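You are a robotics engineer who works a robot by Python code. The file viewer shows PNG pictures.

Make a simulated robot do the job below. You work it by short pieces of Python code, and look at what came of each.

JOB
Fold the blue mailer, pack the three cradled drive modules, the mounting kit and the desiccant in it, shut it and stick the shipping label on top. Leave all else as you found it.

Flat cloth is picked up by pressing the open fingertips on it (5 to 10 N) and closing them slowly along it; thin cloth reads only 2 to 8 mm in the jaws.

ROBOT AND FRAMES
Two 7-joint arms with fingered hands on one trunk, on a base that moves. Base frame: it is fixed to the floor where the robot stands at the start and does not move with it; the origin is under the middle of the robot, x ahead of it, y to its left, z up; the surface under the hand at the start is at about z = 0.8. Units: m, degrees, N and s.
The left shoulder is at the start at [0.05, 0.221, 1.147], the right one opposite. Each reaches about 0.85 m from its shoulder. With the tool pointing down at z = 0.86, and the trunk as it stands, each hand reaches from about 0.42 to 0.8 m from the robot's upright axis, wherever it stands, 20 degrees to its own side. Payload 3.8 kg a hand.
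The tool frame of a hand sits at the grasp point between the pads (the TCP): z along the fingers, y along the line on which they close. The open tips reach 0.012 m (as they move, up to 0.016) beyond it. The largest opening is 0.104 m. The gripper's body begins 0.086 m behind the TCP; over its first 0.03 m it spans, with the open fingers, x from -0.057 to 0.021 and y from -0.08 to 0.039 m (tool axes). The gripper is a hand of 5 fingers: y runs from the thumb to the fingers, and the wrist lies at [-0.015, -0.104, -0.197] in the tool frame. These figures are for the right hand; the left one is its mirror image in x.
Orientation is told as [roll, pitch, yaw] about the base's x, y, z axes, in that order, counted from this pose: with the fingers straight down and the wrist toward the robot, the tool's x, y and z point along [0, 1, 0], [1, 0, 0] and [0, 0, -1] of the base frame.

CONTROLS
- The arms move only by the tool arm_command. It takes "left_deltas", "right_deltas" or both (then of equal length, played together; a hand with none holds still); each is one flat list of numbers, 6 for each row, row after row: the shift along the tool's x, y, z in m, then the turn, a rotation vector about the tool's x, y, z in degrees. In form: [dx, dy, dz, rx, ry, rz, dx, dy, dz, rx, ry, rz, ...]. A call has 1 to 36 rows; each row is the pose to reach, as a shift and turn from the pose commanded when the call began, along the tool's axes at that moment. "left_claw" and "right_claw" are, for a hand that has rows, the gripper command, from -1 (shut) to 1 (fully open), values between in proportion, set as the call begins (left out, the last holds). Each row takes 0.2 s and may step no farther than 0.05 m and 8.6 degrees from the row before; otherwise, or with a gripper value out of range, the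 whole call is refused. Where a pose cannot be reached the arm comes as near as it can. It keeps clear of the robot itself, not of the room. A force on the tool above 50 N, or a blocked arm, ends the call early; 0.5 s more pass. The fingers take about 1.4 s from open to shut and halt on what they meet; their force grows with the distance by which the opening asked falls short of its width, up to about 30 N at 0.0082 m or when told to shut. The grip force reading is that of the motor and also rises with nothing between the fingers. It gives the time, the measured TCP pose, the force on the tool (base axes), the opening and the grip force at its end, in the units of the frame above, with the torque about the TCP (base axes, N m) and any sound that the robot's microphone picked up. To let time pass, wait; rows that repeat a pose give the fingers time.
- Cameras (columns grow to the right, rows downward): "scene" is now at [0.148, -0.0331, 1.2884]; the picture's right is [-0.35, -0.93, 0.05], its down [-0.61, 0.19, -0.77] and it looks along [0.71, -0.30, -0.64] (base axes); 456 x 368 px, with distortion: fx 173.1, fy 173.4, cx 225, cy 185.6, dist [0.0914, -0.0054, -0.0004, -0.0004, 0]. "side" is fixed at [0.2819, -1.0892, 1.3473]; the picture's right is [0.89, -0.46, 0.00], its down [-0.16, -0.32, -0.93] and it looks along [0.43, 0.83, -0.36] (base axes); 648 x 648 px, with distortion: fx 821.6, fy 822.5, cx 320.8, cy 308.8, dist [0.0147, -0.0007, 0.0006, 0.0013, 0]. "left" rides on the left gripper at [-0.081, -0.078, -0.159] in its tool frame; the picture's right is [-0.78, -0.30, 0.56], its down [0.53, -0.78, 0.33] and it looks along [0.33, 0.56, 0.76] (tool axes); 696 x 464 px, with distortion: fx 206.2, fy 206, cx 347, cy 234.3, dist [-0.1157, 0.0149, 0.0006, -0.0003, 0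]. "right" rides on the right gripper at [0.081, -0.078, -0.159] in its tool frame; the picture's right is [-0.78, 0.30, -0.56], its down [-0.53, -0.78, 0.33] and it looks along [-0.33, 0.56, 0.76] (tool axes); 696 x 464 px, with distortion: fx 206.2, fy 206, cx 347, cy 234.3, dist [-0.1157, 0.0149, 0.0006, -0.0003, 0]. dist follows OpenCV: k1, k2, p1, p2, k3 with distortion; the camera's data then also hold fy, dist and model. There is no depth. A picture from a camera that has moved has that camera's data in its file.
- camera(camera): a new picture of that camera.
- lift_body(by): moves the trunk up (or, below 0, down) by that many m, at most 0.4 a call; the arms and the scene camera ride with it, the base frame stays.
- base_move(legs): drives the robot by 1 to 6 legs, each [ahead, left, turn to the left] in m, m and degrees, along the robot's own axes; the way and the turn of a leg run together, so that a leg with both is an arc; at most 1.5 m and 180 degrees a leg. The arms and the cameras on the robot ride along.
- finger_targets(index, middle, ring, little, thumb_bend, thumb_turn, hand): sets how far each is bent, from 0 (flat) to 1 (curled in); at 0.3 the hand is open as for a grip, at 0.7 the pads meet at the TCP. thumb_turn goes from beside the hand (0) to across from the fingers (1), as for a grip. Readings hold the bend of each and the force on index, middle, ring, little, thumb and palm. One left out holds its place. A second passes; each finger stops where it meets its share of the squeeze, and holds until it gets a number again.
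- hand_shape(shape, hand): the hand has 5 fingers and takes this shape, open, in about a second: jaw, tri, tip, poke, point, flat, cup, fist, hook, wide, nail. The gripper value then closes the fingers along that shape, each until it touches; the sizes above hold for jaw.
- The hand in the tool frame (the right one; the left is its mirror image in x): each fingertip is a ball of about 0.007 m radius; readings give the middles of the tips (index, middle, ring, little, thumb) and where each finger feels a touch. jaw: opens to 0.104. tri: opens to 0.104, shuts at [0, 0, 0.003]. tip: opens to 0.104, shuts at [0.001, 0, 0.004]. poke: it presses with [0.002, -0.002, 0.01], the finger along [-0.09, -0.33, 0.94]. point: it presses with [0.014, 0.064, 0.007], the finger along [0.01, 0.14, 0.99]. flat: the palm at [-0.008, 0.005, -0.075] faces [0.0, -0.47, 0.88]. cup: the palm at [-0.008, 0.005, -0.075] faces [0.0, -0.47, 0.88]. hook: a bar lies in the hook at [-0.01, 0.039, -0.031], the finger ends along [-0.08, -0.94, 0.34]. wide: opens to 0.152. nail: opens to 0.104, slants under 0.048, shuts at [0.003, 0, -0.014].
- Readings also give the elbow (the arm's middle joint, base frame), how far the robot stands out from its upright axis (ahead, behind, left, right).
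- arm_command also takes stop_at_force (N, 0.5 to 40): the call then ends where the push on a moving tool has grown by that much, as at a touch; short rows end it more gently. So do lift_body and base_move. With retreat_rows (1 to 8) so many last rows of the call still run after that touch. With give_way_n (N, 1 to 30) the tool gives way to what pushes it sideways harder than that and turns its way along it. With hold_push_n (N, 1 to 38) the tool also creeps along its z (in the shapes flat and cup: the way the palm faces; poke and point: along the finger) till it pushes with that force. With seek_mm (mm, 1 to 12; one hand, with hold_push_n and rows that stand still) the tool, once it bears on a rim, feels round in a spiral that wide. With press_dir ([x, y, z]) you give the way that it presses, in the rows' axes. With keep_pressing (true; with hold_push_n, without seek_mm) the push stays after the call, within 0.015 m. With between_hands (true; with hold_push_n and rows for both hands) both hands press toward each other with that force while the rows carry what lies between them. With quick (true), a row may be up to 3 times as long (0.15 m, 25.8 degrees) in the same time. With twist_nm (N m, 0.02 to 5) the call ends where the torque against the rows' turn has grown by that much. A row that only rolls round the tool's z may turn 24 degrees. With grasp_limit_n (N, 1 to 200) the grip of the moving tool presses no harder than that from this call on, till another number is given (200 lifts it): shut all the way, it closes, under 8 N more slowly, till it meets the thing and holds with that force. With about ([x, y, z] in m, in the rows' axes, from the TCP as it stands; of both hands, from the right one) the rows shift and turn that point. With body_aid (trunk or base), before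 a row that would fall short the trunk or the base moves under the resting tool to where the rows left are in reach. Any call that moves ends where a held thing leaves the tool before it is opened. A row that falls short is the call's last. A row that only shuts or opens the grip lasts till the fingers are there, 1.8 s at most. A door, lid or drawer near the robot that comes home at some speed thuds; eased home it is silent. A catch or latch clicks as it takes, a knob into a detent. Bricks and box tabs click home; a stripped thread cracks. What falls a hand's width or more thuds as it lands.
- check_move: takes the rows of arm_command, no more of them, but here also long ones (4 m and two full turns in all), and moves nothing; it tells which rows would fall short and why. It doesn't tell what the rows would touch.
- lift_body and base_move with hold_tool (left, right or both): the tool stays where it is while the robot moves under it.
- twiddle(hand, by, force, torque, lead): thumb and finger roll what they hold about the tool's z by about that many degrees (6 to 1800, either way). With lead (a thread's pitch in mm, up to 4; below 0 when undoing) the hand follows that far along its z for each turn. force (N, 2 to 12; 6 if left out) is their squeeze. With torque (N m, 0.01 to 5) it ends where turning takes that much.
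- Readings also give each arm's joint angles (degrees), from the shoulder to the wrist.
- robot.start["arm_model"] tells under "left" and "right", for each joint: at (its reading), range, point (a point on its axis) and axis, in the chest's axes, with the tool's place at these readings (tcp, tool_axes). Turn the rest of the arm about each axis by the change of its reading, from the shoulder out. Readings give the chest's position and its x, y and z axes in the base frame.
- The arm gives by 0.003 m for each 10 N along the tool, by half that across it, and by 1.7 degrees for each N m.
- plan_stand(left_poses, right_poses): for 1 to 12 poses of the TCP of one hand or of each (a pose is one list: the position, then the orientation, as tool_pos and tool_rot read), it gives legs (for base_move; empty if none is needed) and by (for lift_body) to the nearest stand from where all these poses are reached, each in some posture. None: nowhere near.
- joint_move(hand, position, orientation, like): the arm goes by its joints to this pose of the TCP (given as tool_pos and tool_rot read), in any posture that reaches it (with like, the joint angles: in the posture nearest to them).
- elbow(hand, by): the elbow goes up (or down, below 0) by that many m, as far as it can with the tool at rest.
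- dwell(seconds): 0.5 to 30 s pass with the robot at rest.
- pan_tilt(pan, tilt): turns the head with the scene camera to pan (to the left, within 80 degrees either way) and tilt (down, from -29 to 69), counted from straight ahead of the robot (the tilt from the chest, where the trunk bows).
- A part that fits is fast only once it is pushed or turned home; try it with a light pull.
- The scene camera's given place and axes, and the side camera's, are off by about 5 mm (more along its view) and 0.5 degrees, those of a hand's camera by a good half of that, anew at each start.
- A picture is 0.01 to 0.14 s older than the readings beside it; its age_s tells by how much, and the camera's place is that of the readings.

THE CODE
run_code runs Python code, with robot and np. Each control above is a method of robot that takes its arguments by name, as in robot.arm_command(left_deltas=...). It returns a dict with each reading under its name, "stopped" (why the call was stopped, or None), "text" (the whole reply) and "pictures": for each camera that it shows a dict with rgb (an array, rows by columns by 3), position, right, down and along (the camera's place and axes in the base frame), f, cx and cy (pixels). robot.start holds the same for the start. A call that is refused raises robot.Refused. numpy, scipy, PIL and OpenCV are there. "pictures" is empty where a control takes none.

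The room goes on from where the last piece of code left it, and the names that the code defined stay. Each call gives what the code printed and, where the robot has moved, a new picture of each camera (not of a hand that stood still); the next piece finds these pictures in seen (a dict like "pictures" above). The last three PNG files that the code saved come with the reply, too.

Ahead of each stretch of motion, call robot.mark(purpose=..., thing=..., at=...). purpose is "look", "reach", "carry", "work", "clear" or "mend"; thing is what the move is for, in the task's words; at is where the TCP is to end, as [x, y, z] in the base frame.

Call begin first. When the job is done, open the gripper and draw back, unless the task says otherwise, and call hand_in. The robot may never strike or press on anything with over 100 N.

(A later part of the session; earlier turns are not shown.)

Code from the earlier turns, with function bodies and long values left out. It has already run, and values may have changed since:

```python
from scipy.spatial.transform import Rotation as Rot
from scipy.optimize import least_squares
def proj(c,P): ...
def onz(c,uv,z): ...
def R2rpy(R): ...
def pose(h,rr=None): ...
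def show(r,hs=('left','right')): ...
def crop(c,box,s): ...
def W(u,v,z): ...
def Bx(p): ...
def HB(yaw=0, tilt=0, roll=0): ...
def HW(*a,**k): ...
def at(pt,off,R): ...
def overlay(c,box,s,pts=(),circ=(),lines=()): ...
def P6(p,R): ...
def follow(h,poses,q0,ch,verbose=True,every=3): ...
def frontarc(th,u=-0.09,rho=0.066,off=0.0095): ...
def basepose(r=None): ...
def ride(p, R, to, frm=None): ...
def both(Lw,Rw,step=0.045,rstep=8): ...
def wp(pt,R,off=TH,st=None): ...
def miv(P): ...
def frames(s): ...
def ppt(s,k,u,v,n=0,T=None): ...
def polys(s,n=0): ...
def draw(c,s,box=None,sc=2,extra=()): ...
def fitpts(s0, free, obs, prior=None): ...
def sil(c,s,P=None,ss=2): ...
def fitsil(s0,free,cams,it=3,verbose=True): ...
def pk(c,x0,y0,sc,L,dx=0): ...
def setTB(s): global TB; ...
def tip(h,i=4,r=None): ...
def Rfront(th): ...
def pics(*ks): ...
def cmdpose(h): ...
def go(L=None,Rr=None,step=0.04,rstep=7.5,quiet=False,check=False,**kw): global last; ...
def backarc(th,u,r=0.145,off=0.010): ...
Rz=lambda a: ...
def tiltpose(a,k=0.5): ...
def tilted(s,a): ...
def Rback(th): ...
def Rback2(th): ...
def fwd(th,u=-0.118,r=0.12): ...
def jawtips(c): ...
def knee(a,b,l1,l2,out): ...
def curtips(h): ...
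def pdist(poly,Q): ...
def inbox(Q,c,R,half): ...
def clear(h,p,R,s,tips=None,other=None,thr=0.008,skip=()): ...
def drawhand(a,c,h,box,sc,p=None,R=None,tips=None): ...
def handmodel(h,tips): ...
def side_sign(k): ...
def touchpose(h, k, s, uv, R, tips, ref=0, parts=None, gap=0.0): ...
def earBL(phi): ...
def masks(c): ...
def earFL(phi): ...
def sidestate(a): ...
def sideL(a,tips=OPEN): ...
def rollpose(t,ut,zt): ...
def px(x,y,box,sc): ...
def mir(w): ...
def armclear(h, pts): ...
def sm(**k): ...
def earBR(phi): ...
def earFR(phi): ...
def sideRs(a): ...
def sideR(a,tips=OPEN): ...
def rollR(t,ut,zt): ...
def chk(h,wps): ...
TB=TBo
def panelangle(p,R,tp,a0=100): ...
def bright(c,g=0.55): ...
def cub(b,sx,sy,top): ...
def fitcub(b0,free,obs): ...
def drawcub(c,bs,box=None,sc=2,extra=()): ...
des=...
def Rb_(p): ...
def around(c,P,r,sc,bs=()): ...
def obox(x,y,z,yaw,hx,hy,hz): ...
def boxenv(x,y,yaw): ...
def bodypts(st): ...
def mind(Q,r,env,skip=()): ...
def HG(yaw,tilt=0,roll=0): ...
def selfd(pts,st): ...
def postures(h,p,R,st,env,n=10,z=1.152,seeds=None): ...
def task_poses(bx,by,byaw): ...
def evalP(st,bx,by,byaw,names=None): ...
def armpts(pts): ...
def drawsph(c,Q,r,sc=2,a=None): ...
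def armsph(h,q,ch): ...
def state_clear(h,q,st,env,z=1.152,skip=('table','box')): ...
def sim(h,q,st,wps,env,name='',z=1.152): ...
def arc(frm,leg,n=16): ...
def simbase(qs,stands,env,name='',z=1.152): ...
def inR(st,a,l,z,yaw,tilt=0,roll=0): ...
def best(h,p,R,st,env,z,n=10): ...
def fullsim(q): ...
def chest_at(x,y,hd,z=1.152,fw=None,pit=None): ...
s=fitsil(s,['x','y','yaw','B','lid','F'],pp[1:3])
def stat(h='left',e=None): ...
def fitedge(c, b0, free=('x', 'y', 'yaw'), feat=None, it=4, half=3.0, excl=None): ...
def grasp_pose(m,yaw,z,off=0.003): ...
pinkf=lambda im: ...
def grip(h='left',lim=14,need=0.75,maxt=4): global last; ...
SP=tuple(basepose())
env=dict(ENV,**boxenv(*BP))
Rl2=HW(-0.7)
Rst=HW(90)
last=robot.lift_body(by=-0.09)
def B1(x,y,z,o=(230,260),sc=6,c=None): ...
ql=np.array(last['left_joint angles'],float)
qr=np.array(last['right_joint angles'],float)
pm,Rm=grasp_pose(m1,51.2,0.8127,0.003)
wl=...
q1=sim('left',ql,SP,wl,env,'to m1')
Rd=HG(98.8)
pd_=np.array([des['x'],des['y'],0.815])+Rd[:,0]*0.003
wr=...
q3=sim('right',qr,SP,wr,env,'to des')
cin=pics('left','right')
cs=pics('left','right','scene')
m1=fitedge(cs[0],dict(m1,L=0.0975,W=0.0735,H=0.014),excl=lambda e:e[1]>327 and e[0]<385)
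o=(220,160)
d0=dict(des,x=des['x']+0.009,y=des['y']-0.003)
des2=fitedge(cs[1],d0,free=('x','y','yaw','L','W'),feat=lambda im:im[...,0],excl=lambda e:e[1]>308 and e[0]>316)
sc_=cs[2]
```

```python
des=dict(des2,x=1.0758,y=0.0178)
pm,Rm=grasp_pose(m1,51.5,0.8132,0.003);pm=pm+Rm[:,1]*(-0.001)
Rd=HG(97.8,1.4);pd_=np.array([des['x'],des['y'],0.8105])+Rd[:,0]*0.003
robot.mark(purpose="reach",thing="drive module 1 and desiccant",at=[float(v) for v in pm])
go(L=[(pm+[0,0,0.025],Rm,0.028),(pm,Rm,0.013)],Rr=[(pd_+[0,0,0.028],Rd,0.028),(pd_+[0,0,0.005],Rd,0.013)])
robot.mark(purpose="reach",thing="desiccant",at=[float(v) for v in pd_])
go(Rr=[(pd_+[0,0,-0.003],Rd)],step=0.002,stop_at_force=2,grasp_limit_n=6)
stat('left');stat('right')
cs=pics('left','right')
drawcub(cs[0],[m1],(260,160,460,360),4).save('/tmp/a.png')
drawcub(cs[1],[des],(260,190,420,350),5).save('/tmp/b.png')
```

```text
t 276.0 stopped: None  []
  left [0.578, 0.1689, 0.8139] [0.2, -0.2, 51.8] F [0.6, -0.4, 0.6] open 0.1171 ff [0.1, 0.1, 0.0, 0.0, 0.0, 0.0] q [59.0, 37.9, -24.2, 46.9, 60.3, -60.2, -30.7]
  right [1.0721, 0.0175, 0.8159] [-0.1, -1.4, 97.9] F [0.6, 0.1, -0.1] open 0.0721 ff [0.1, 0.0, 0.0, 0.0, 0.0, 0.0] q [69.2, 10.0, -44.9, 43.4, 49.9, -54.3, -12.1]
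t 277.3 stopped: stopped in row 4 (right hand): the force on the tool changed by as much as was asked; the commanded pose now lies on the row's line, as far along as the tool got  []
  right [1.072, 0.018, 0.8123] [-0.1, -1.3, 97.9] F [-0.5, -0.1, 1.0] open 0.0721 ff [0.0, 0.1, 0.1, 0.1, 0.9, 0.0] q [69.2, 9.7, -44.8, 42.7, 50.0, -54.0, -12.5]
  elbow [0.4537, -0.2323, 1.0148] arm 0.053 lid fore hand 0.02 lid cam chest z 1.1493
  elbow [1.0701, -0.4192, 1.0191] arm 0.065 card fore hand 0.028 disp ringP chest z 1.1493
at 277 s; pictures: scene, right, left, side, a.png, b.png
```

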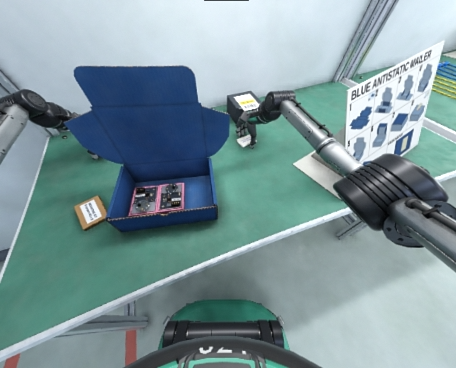

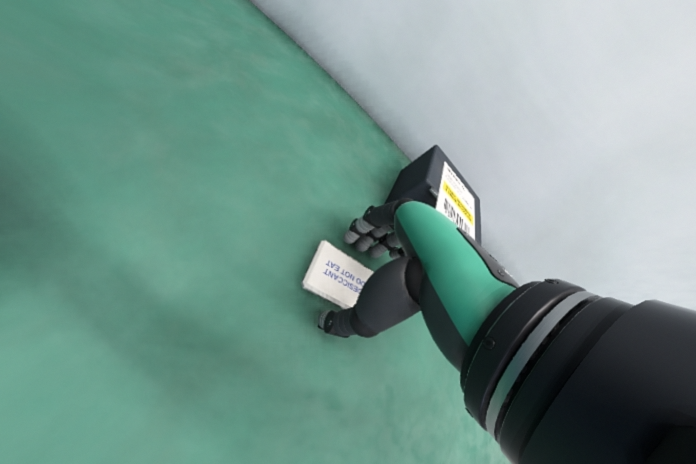

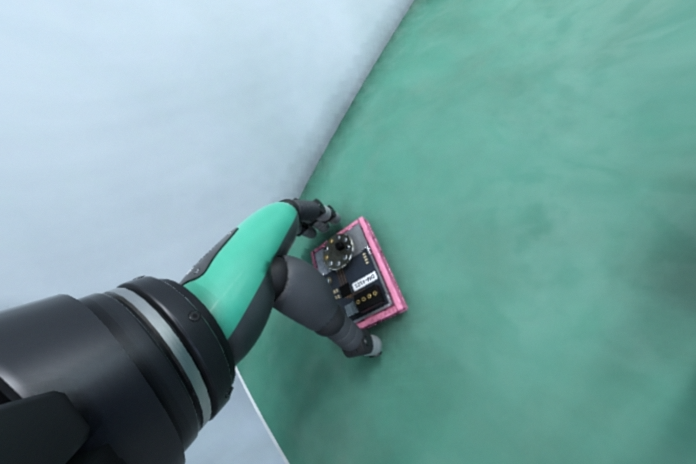

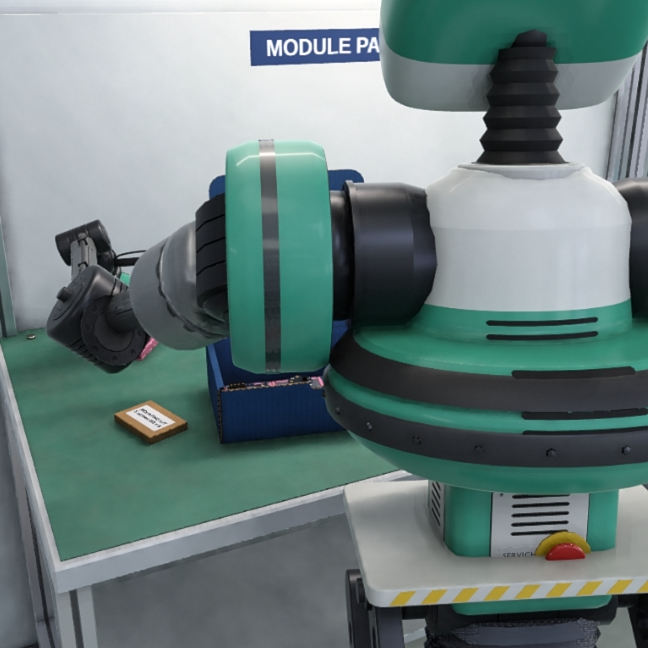

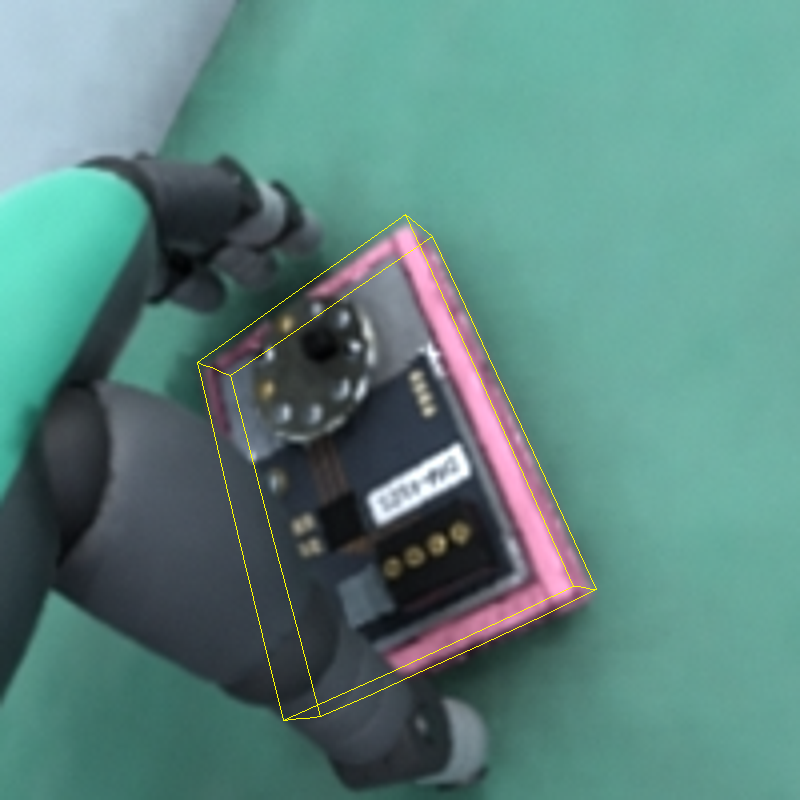

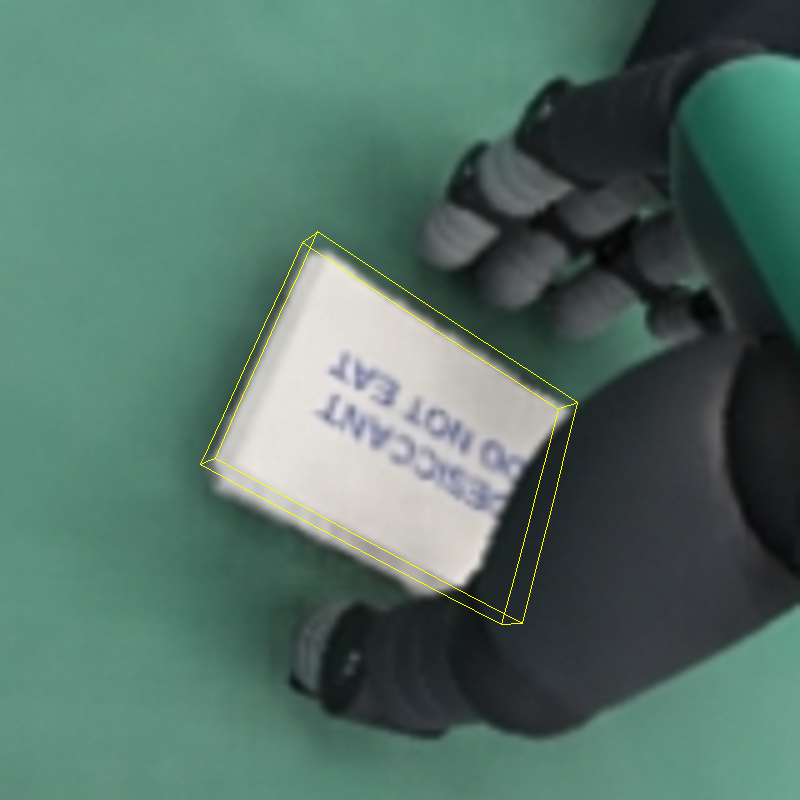

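```python
pr,_=cmdpose('right');Rd=HG(97.8,0.3);pr=pr+[0.001,-0.002,-0.0008]
robot.mark(purpose="reach",thing="drive module 1 and desiccant",at=[float(v) for v in pm])
go(L=[(pm+[0,0,-0.0004],Rm)]*5,Rr=[(pr,Rd)]*5,left_claw=-1,right_claw=-1)
t=0
while (last['left_grip_force']<10.5 or last['right_grip_force']<4.5) and t<4: last=robot.dwell(seconds=0.5);t+=0.5
show(last);print(last['left_grip_force'],last['right_grip_force'],last.get('right_touch'),last['right_fingertips'])
cs=pics('left','right')
crop(cs[0],(260,160,460,360),4).save('/tmp/a.png')
crop(cs[1],(260,190,420,350),5).save('/tmp/b.png')
```

```text
t 279.5 stopped: None  []
  left [0.5806, 0.1715, 0.8145] [-0.1, 0.3, 51.8] F [0.6, 0.6, 2.8] open 0.0901 ff [6.5, 6.1, 2.2, 0.0, 14.4, 0.0] q [60.5, 37.1, -24.7, 45.0, 59.8, -60.7, -31.2]
  right [1.0749, 0.0154, 0.8122] [0.2, -0.5, 97.5] F [0.2, -0.4, 0.8] open 0.0438 ff [3.4, 2.0, 1.1, 0.1, 6.8, 0.1] q [69.4, 9.7, -44.7, 42.3, 50.1, -54.8, -12.3]
t 279.5 stopped: None  []
  left [0.5806, 0.1715, 0.8145] [-0.1, 0.3, 51.8] F [0.6, 0.6, 2.8] open 0.0901 ff [6.5, 6.1, 2.2, 0.0, 14.4, 0.0] q [60.5, 37.1, -24.7, 45.0, 59.8, -60.7, -31.2]
  right [1.0749, 0.0154, 0.8122] [0.2, -0.5, 97.5] F [0.2, -0.4, 0.8] open 0.0438 ff [3.4, 2.0, 1.1, 0.1, 6.8, 0.1] q [69.4, 9.7, -44.7, 42.3, 50.1, -54.8, -12.3]
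13.7 5.6 [[0.0067, 0.0211, 0.0034], [-0.0107, 0.0206, 0.0033], [-0.0278, 0.0183, 0.0016], None, [0.0002, -0.0302, 0.0034]] [[0.0058, 0.0257, 0.0032], [-0.0104, 0.0257, 0.0036], [-0.0276, 0.025, 0.0001], [-0.0425, 0.0222, -0.0127], [0.0001, -0.0357, 0.0031]]
at 280 s; pictures: scene, right, left, side, a.png, b.png
```

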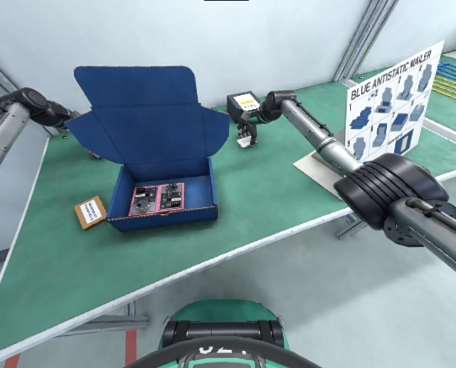

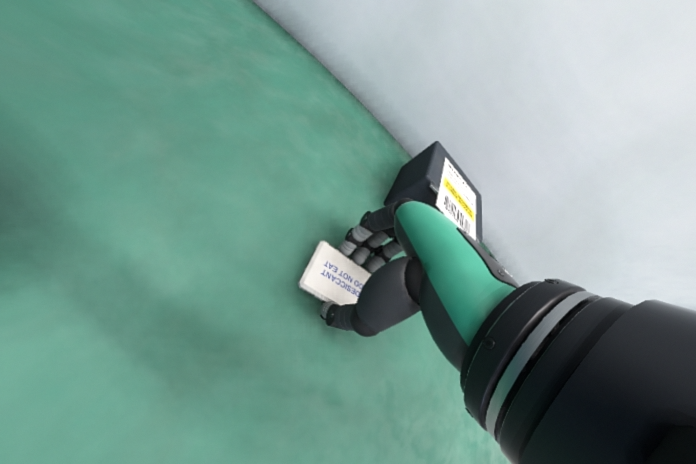

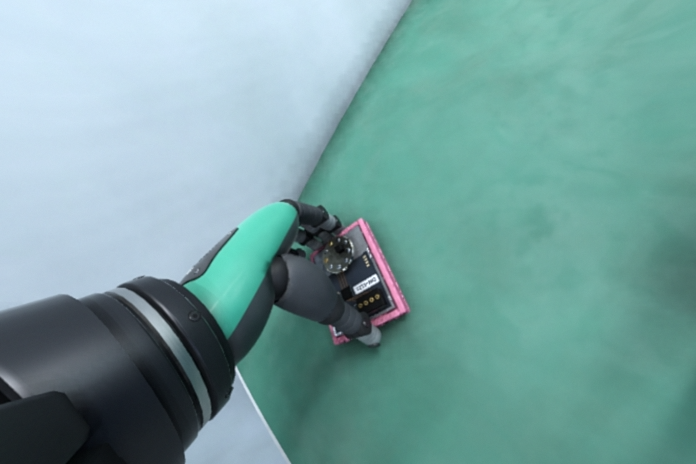

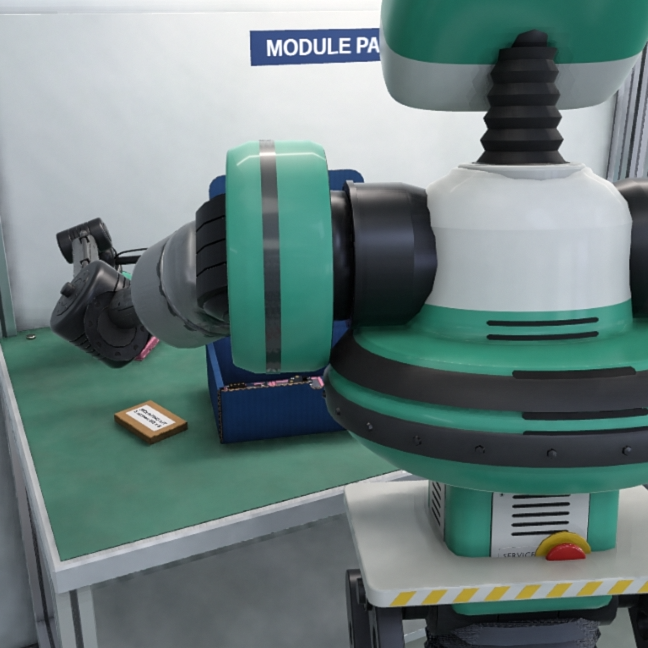

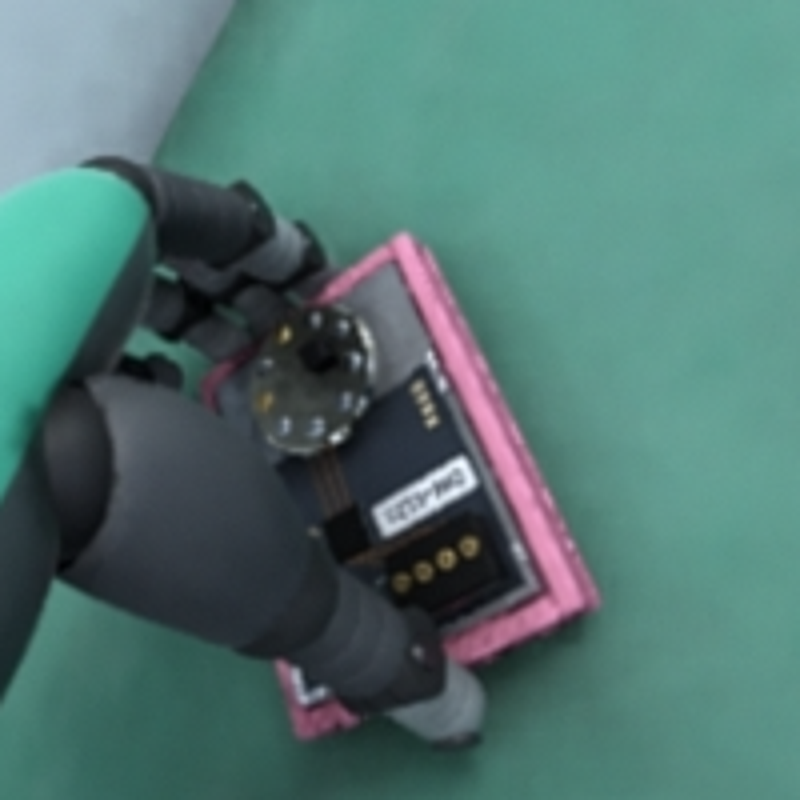

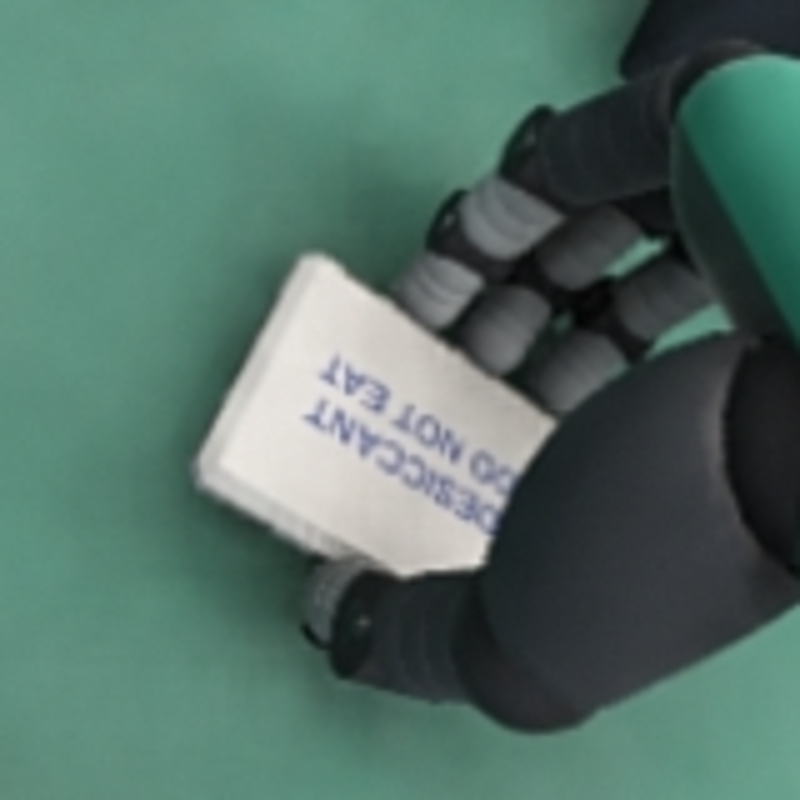

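```python
m1b=fitedge(cs[0],m1,excl=lambda e:(e[0]<375 and e[1]>255) or (e[0]<345) or (e[1]>320 and e[0]<385))
p,R=pose('left');hold1=(R.T@(np.array([m1b['x'],m1b['y'],0.8])-p), m1b['yaw']-R2rpy(R)[2]);print(hold1)
pr,Rr_=pose('right')
ql=np.array(last['left_joint angles'],float);qr=np.array(last['right_joint angles'],float)
Rl1=HW(-float(hold1[1]))
wl=[(pm+[0,0,0.02],Rm,0.011),(pm+[-0.005,0,0.075],Rm,0.03),(W(-0.262,0.21,0.15),Rm),(W(-0.275,0.08,0.16),HG(56)),(W(-0.20,-0.03,0.16),HG(66)),(W(0.03,-0.012,0.15),Rl1),(W(0.076,-0.002,0.115),Rl1,0.03)]
wr=[(pr+[0,0,0.02],Rd,0.011),(pr+[0,-0.005,0.075],Rd,0.03),(W(0.305,0.20,0.14),Rd),(W(0.325,0.10,0.16),HG(105)),(W(0.31,-0.01,0.16),HG(140))]
q1=sim('left',ql,SP,wl,env,'m1 back');q2=sim('left',q1,SP,[(W(0.076,0.004,0.018),Rl1)],env,'down')
q3=sim('right',qr,SP,wr,env,'des back')
print(clear('left',W(0.076,0.004,0.018),Rl1,s,other=(*wr[-1],curtips('right')),thr=0.02))
go(L=wl,Rr=wr,step=0.045,rstep=8,check=True)
```

```text
{'x': 0.5752, 'y': 0.1722, 'yaw': 52.9045, 'L': 0.0975, 'W': 0.0735, 'H': 0.014} n 46 rms 0.19
(array([ 0.0047, -0.0027,  0.0145]), np.float64(1.1044802426402356))
m1 back [53, 35, -53, 128, 26, -106, 67] elb [ 0.47 -0.25  0.98] err 0.005 dq 17 jm 2 (0.053, 'lid', 'fore') (0.014, 'lid', 'middleP')
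down [43, 37, -58, 122, 15, -92, 68] elb [ 0.45 -0.28  0.95] err 0.0 dq 3 jm 12 (0.045, 'box', 'wr') (0.01, 'lid', 'middleP')
des back [51, 47, -29, 110, 85, -86, -28] elb [ 1.19 -0.58  1.01] err 0.0 dq 5 jm 29 (0.044, 'card', 'fore') (0.026, 'disp', 'middleP')
[('base', 'middle', 3), ('B', 'middleP', 13), ('table', 'middle', 6)]
CHECK 20 rows: every row is in reach
left fingertips at the last pose, as now bent (base frame): [[0.829, -0.124, 0.909], [0.813, -0.119, 0.909], [0.798, -0.114, 0.913], [0.782, -0.116, 0.925], [0.793, -0.225, 0.91]]
right fingertips at the last pose, as now bent (base frame): [[1.011, -0.225, 0.957], [1.022, -0.211, 0.957], [1.034, -0.199, 0.961], [1.046, -0.189, 0.973], [1.062, -0.259, 0.958]]
at 280 s; pictures: scene, side
```

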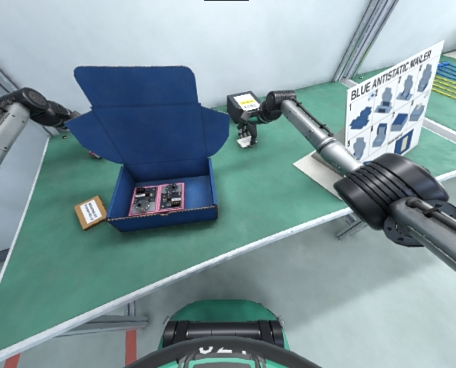

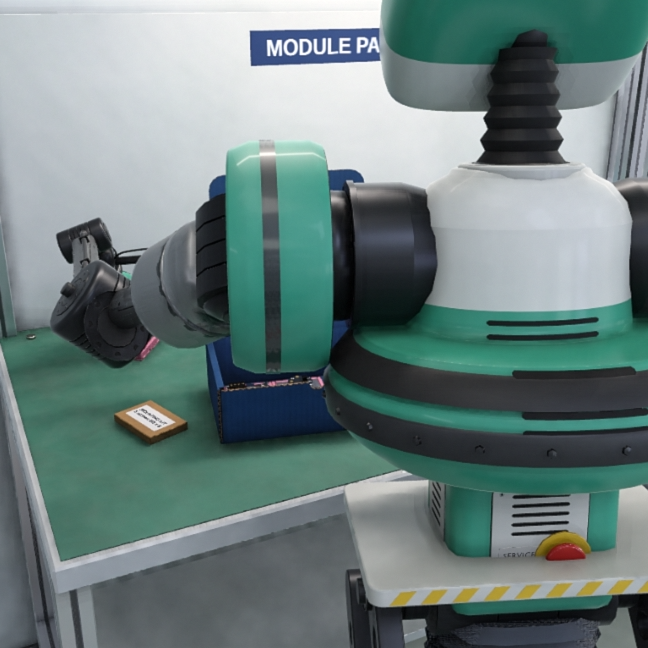

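```python
wl=[(pm+[0,0,0.02],Rm,0.011),(pm+[-0.005,0,0.075],Rm,0.03),(W(-0.262,0.21,0.15),Rm),(W(-0.275,0.08,0.16),HG(56)),(W(-0.20,-0.025,0.16),HG(66,-6)),(W(-0.05,-0.018,0.15),HG(72,-6)),(W(0.04,-0.01,0.135),Rl1),(W(0.078,-0.002,0.115),Rl1,0.03)]
q1=sim('left',ql,SP,wl,env,'m1 back')
robot.mark(purpose="carry",thing="drive module 1",at=[float(v) for v in wl[-1][0]])
go(L=wl,Rr=wr,step=0.045,rstep=8)
stat('left');stat('right')
cs=pics('left','right')
p,R=pose('left');print(np.round(Bx(p),4))
draw(bright(cs[0]),s,(200,130,560,440),3).save('/tmp/a.png')
crop(cs[1],(260,190,420,350),5).save('/tmp/b.png')
```

```text
m1 back [53, 35, -53, 128, 26, -106, 67] elb [ 0.47 -0.25  0.98] err 0.0 dq 18 jm 6 (0.053, 'lid', 'fore') (0.014, 'lid', 'middleP')
t 284.1 stopped: stopped in row 21 (left hand): the held thing left the tool; the commanded pose is now the measured one  []
  left [0.7704, -0.1667, 0.9313] [0.1, -0.1, 73.3] F [0.0, -0.4, 0.1] open 0.0664 ff [0.0, 0.0, 0.0, 0.1, 0.1, 0.1] q [46.7, 39.9, -43.0, 135.3, 28.2, -107.6, 62.3]
  right [1.0355, -0.2388, 0.9604] [0.2, 0.3, 140.2] F [-0.2, -1.0, 0.2] open 0.0438 ff [3.1, 2.0, 1.2, 0.0, 6.5, 0.1] q [50.9, 46.7, -28.9, 110.9, 84.7, -87.3, -27.4]
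  elbow [0.4377, -0.2622, 0.9716] arm 0.101 table elb hand 0.033 lid middleP chest z 1.1502
  elbow [1.1904, -0.58, 1.005] arm 0.082 card wr hand 0.088 card wrist chest z 1.1502
[ 0.0356 -0.0121  0.1313]
at 284 s; pictures: scene, right, left, side, a.png, b.png
```

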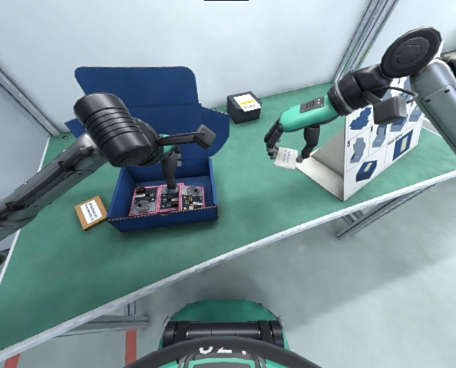

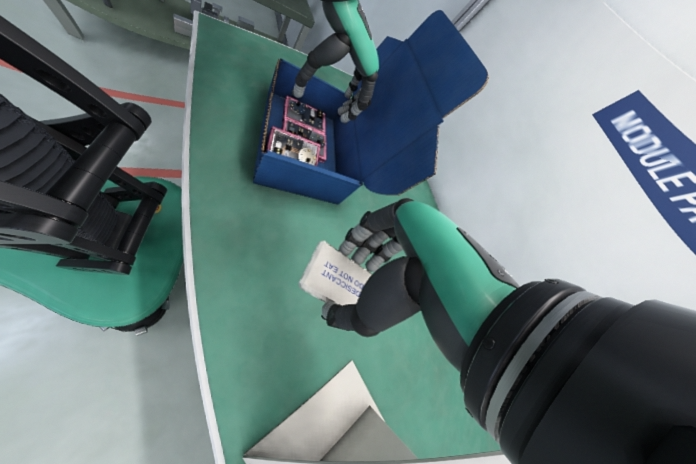

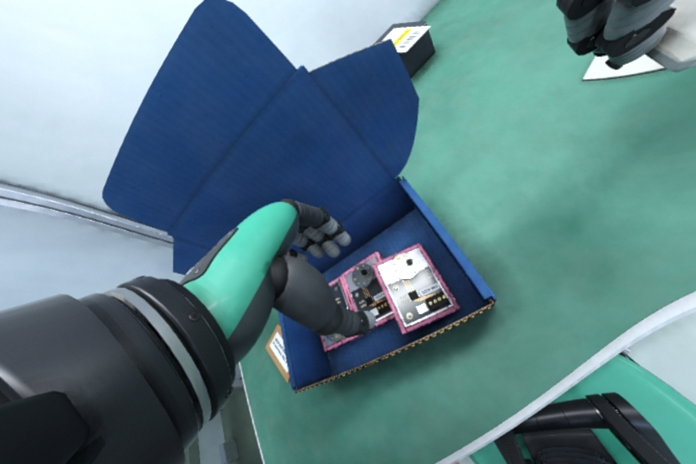

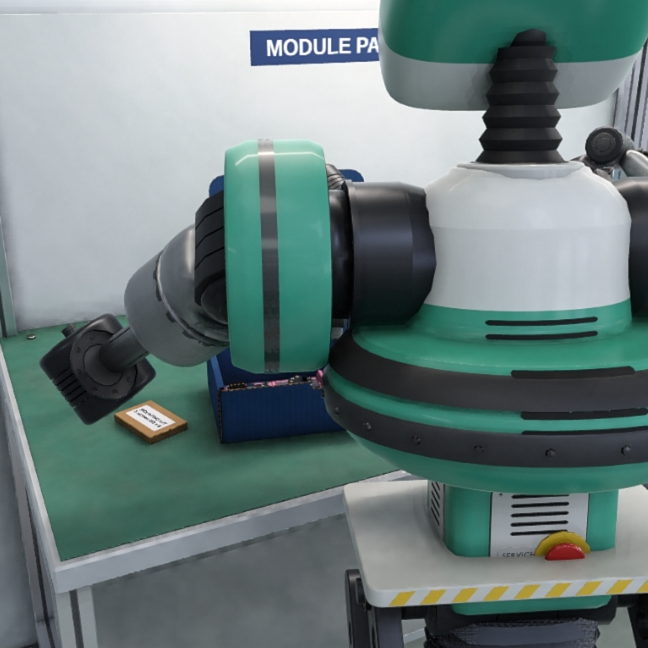

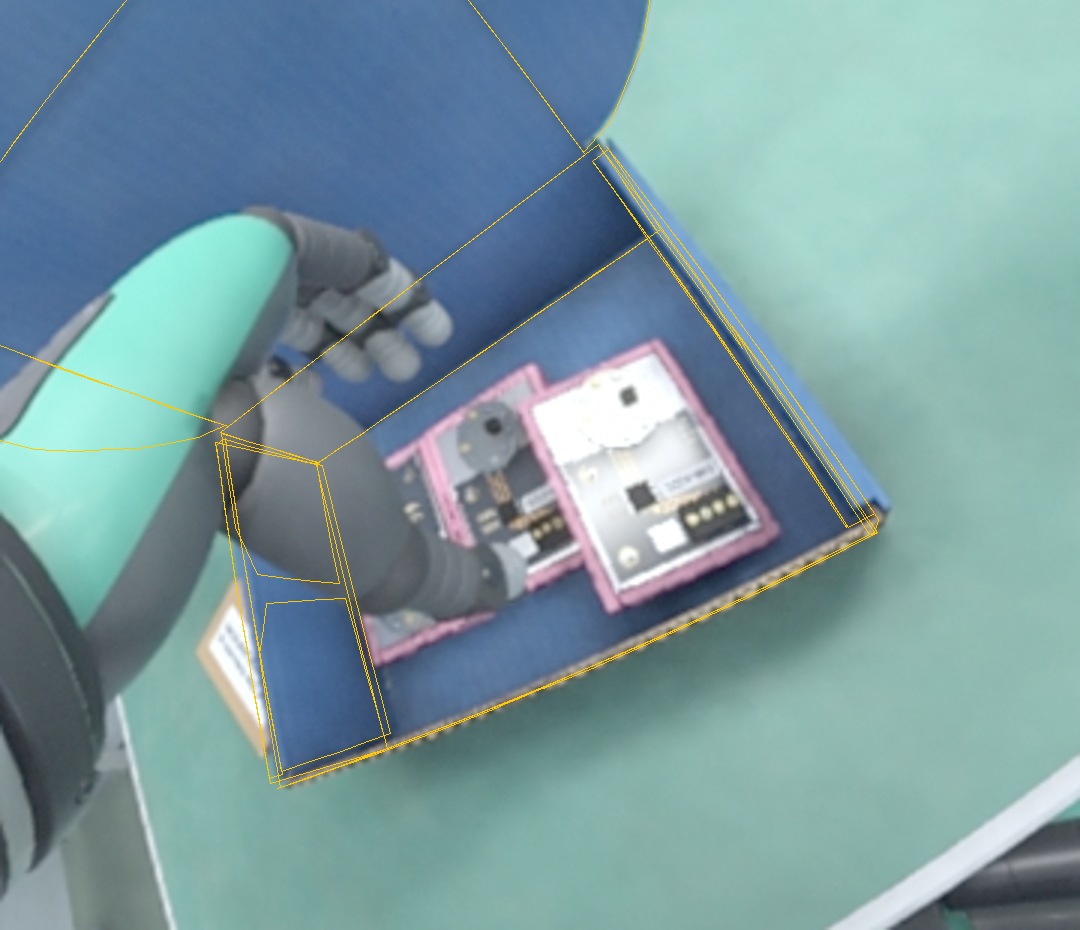

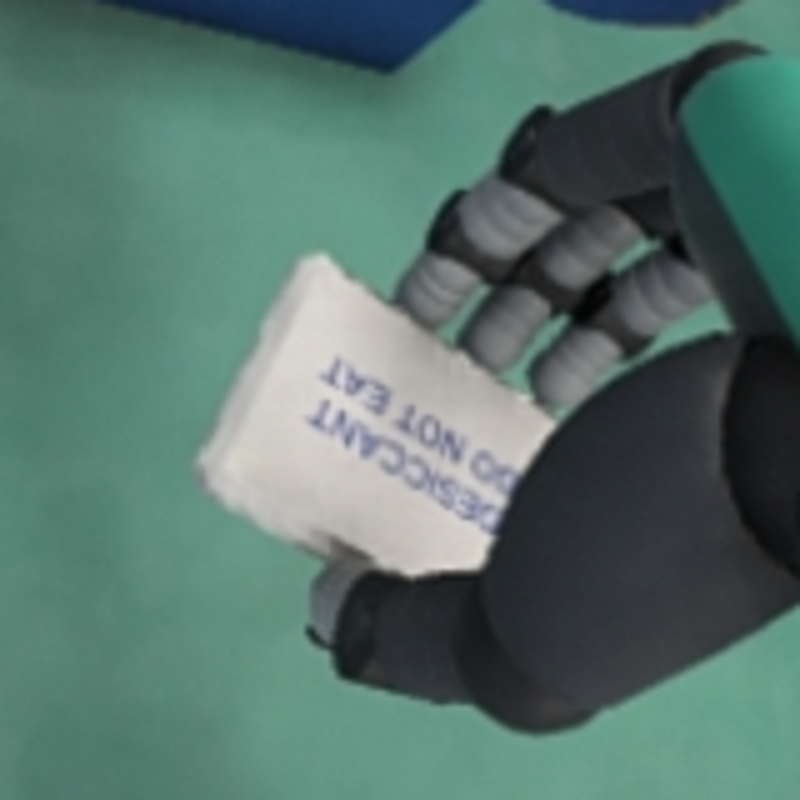

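```python
print([l for l in last['text'].split('\n') if 'heard' in l])
cs=pics('left','right','scene','side')
crop(cs[0],(340,225,480,350),7).save('/tmp/a.png')
crop(bright(cs[1],0.7),(245,70,365,200),7.5).save('/tmp/b.png')
crop(bright(cs[2],0.7),(105,160,225,235),9).save('/tmp/c.png')
```

```text
['heard: thud']
at 286 s; pictures: a.png, b.png, c.png
```

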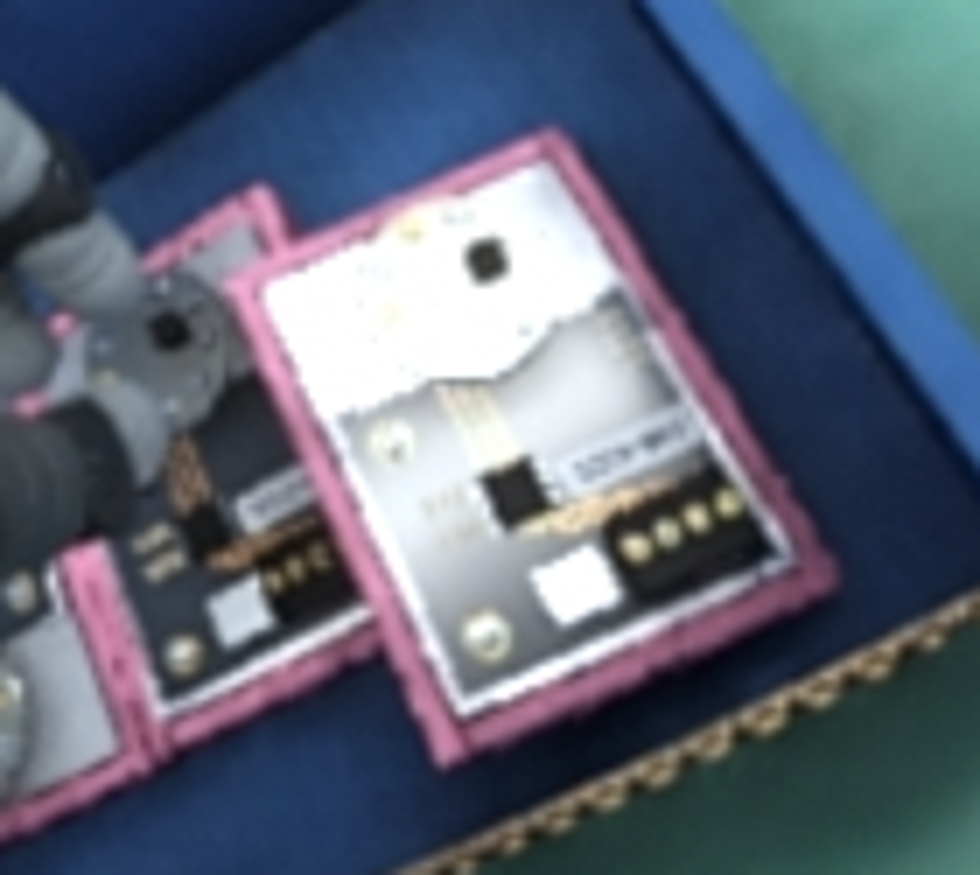

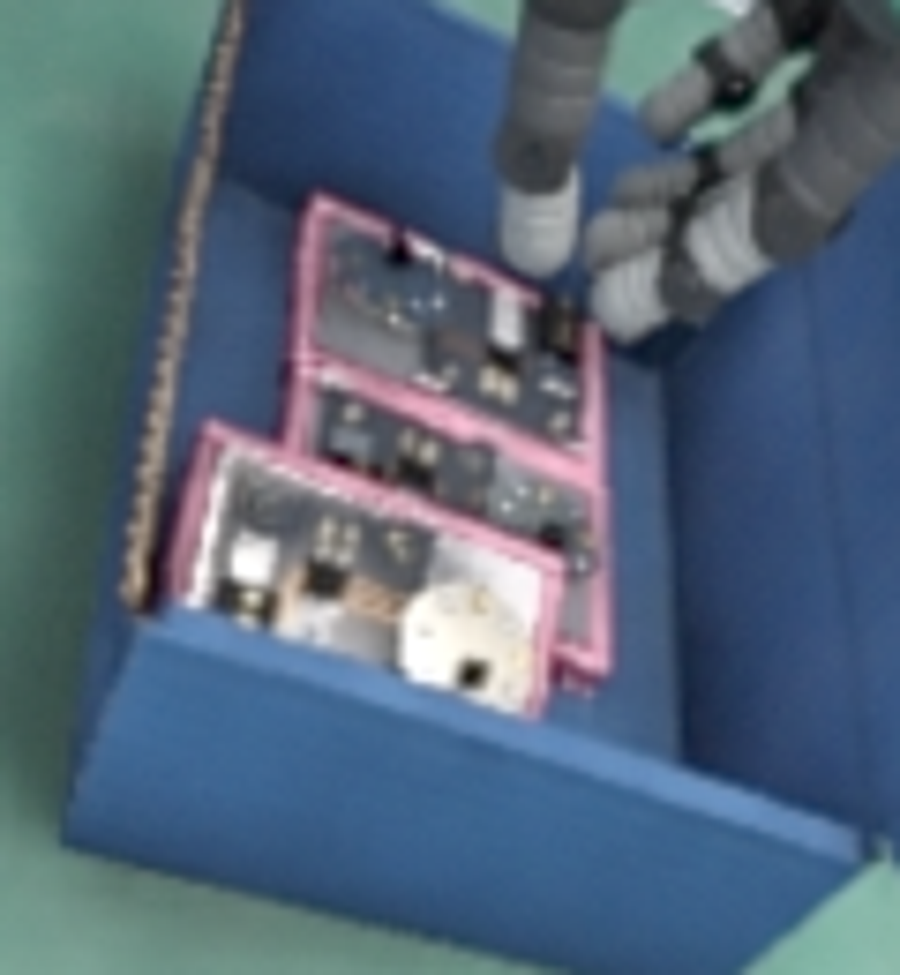

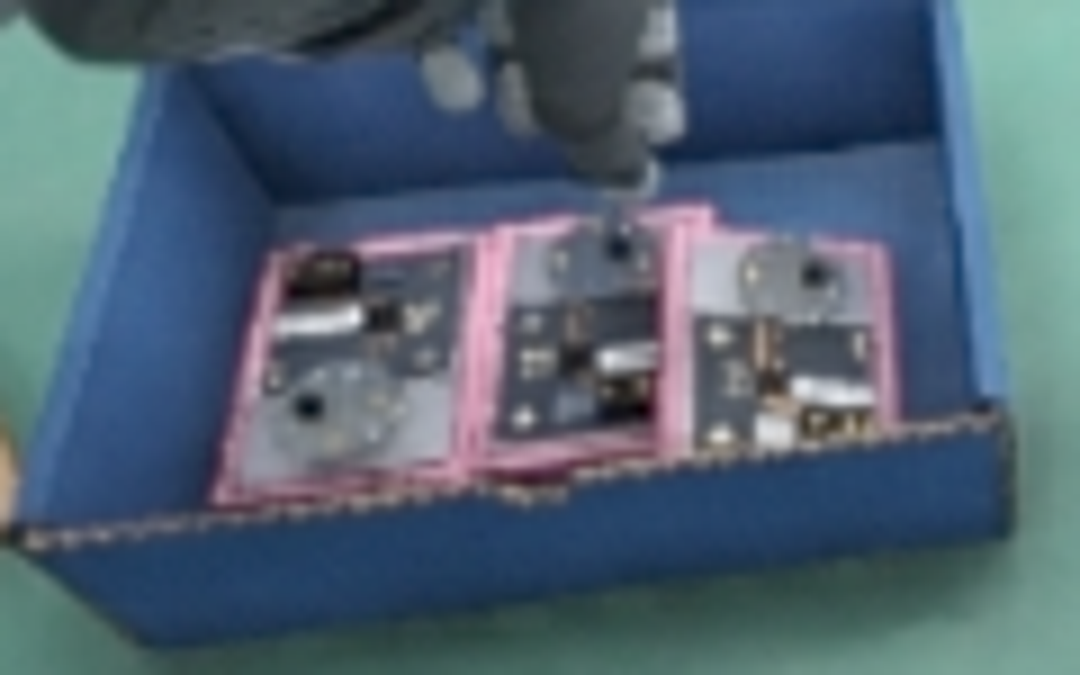

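```python
oa,ob,oc=(340,225),(245,70),(105,160)
obs=[(cs[0],px(435,752,oa,7),(-1,-1)),(cs[0],px(230,288,oa,7),(-1,1)),(cs[0],px(556,126,oa,7),(1,1)),(cs[0],px(828,562,oa,7),(1,-1)),
     (cs[1],px(210,420,ob,7.5),(-1,-1)),(cs[1],px(564,553,ob,7.5),(-1,1))]
def mpt(x,a,b,t=0): 
    R=Rot.from_euler('z',x[3],degrees=True).as_matrix()@Rot.from_euler('y',x[4],degrees=True).as_matrix()@Rot.from_euler('x',x[5],degrees=True).as_matrix()
    return W(*(x[:3]+R@np.array([a*0.0735/2,b*0.0975/2,-t])))
def f(x): return np.r_[np.concatenate([(proj(c,mpt(x,*k))[0]-np.array(uv))*(1 if c is cs[0] else 0.5) for c,uv,k in obs]), x[5]*0.1]
o=least_squares(f,[0.06,-0.02,0.027,0,14,0],x_scale=[.001,.001,.001,1,1,1]);xm=o.x
print(np.round(xm,4),np.round(o.fun,1))
for k in [(-1,-1),(-1,1),(1,1),(1,-1)]: print(k,np.round(Bx(mpt(xm,*k)),4),np.round(Bx(mpt(xm,*k,0.014)),4))
print('m2 BR top',B1(266,183,0.017,oa,7,cs[0]),'m2 FL top',B1(160,755,0.017,oa,7,cs[0]),'m3 FR',B1(145,765,0.017,oa,7,cs[0]))
print('right wall foot',B1(640,15,0.003,oa,7,cs[0]),B1(975,500,0.003,oa,7,cs[0]),'top inner',B1(645,0,0.083,oa,7,cs[0]),B1(978,470,0.083,oa,7,cs[0]))
print('front top',B1(430,872,0.083,oa,7,cs[0]),B1(978,612,0.083,oa,7,cs[0]),'back foot',B1(360,3,0.003,oa,7,cs[0]),B1(110,180,0.003,oa,7,cs[0]))
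print(last['left_opening'])
```

```text
[ 0.0608 -0.0187  0.0233  0.1815 15.3593 -4.2538] [-0.2  0.2 -0.6 -0.2 -0.8  0.1  1.   0.5  0.8  0.5 -0.   1.7 -0.4]
(-1, -1) [ 0.0264 -0.0674  0.0365] [ 0.0227 -0.0685  0.023 ]
(-1, 1) [0.0242 0.0298 0.0295] [0.0205 0.0287 0.0161]
(1, 1) [0.0951 0.03   0.0101] [ 0.0914  0.029  -0.0034]
(1, -1) [ 0.0973 -0.0672  0.017 ] [ 0.0936 -0.0683  0.0036]
m2 BR top [0.0381 0.0514 0.017 ] m2 FL top [-0.0339 -0.0443  0.017 ] m3 FR [-0.038  -0.0448  0.017 ]
right wall foot [0.1222 0.0432 0.003 ] [ 0.1221 -0.0672  0.003 ] top inner [0.1225 0.007  0.083 ] [ 0.1229 -0.0713  0.083 ]
front top [ 0.0357 -0.0855  0.083 ] [ 0.1137 -0.0855  0.083 ] back foot [0.0733 0.0842 0.003 ] [-0.0013  0.083   0.003 ]
0.0664
at 286 s; pictures: none, as the robot has not moved
```

```python
def f(y):
    x=np.r_[y[0],y[1],0.003+0.0735/2*np.sin(np.radians(y[3]))+0.014*np.cos(np.radians(y[3])),y[2],y[3],0]
    return np.concatenate([(proj(c,mpt(x,*k))[0]-np.array(uv))*(1 if c is cs[0] else 0.5) for c,uv,k in obs])
o=least_squares(f,[0.06,-0.02,0,15],x_scale=[.001,.001,1,1]);y=o.x;print(np.round(y,4),np.round(o.fun,1))
xm=np.r_[y[0],y[1],0.003+0.0735/2*np.sin(np.radians(y[3]))+0.014*np.cos(np.radians(y[3])),y[2],y[3],0]
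Rg=HW(xm[3],0,xm[4]);pg=mpt(xm,0,0,0.003)-Rg[:,0]*0.003
print(np.round(Bx(pg),4))
ph=pg+[0,0,0.04]+TB[:3,1]*0.003
ql=np.array(last['left_joint angles'],float)
q1=sim('left',ql,SP,[(ph,Rg),(pg,Rg)],env,'regrip')
tw=np.array([[0.0062,0.0605,0.0008],[-0.0111,0.0612,0.0008],[-0.0282,0.062,-0.003],[-0.0426,0.058,-0.021],[0,-0.061,-0.001]])
print(clear('left',ph,Rg,s,tips=tw,thr=0.02));print(clear('left',pg,Rg,s,tips=tw,thr=0.02))
print(chk('left',[(ph,Rg),(pg,Rg)]))
```

```text
[ 0.0607 -0.0192  0.0347 12.019 ] [ 0.2  1.  -1.  -0.6 -1.  -1.7  0.8  1.3  0.3  1.   0.2  1.4]
[ 0.063  -0.0192  0.0208]
regrip [45, 32, -64, 123, 9, -106, 65] elb [ 0.47 -0.28  0.95] err 0.0 dq 5 jm 4 (0.048, 'box', 'wr') (0.026, 'lid', 'middleP')
[('F', 'thumb', -1)]
[('base', 'index', 9), ('F', 'thumbB', -7), ('table', 'index', 12)]
every row is in reach
left fingertips at the last pose, as now bent (base frame): [[0.803, -0.175, 0.815], [0.786, -0.174, 0.818], [0.772, -0.166, 0.825], [0.76, -0.163, 0.841], [0.792, -0.194, 0.817]]
at 286 s; pictures: scene, left, side
```

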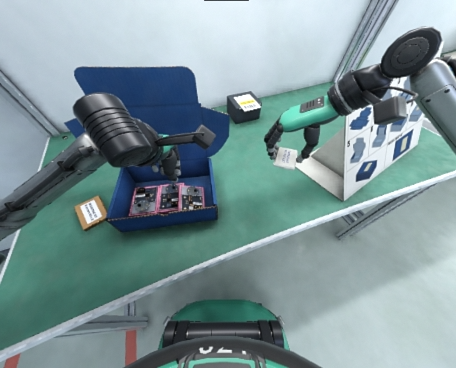

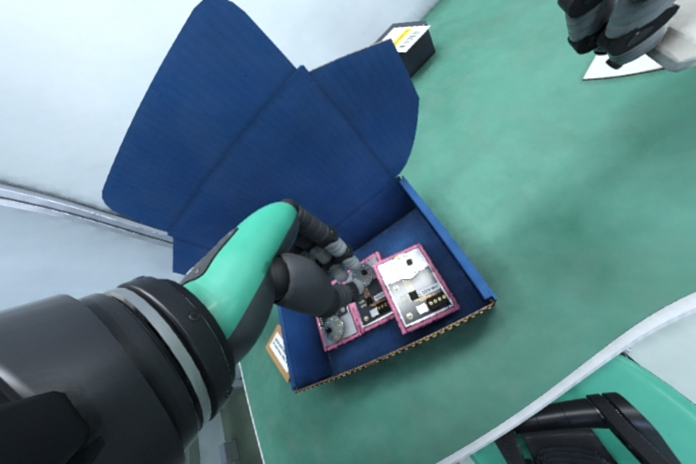

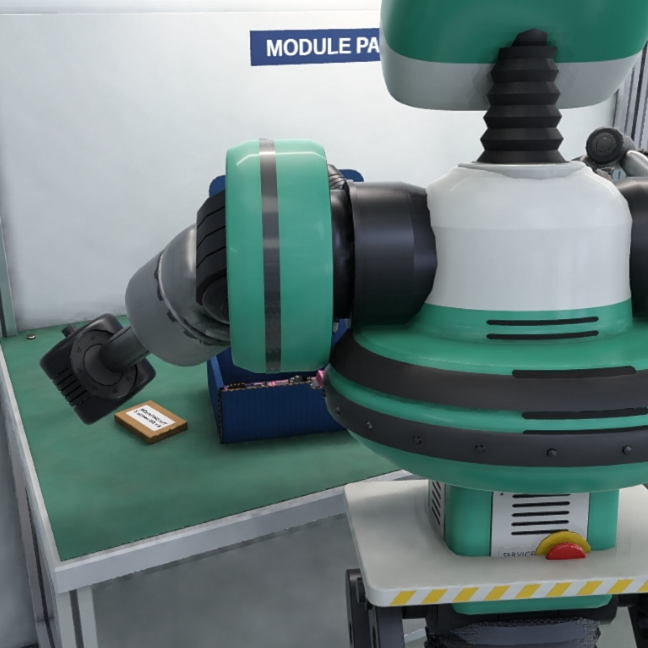

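```python
Rg=HW(0,-2,13);pg=W(0.0635,-0.0135,0.021);ph=W(0.066,-0.008,0.060)
cprev=cs[0]
robot.mark(purpose="mend",thing="drive module 1",at=[float(v) for v in ph])
go(L=[(W(0.058,-0.004,0.10),HW(0,-2,7),0.014),(ph,Rg,0.012)],left_claw=0.40,quiet=True)
show(last,['left']);stat('left');print(last['left_fingertips'])
p,R=pose('left');print(np.round(Bx(p),4),np.round([Bx(p+R@t) for t in np.array(last['left_fingertips'])],4).tolist())
cs=pics('left','right','scene')
crop(bright(cs[0],0.75),(290,200,470,380),5.5).save('/tmp/a.png')
```

```text
t 288.1 stopped: None  []
  left [0.802, -0.1718, 0.8599] [12.8, 2.3, 75.1] F [0.1, 0.7, 0.4] open 0.1055 ff [0.0, 0.0, 0.0, 0.1, 0.1, 0.1] q [50.1, 29.7, -59.6, 122.3, 15.2, -112.4, 62.3]
  elbow [0.4936, -0.2606, 0.9568] arm 0.076 box fore hand 0.019 lid middleP chest z 1.1498
[[-0.0051, 0.06, 0.0015], [0.011, 0.0607, 0.0033], [0.0273, 0.0615, -0.0003], [0.0433, 0.0562, -0.0185], [0.0, -0.0613, 0.0011]]
[ 0.0674 -0.0088  0.0599] [[0.0717, 0.0511, 0.0549], [0.0556, 0.0518, 0.0567], [0.0405, 0.0528, 0.0638], [0.029, 0.0483, 0.0853], [0.0675, -0.0701, 0.0613]]
at 288 s; pictures: scene, left, side, a.png
```

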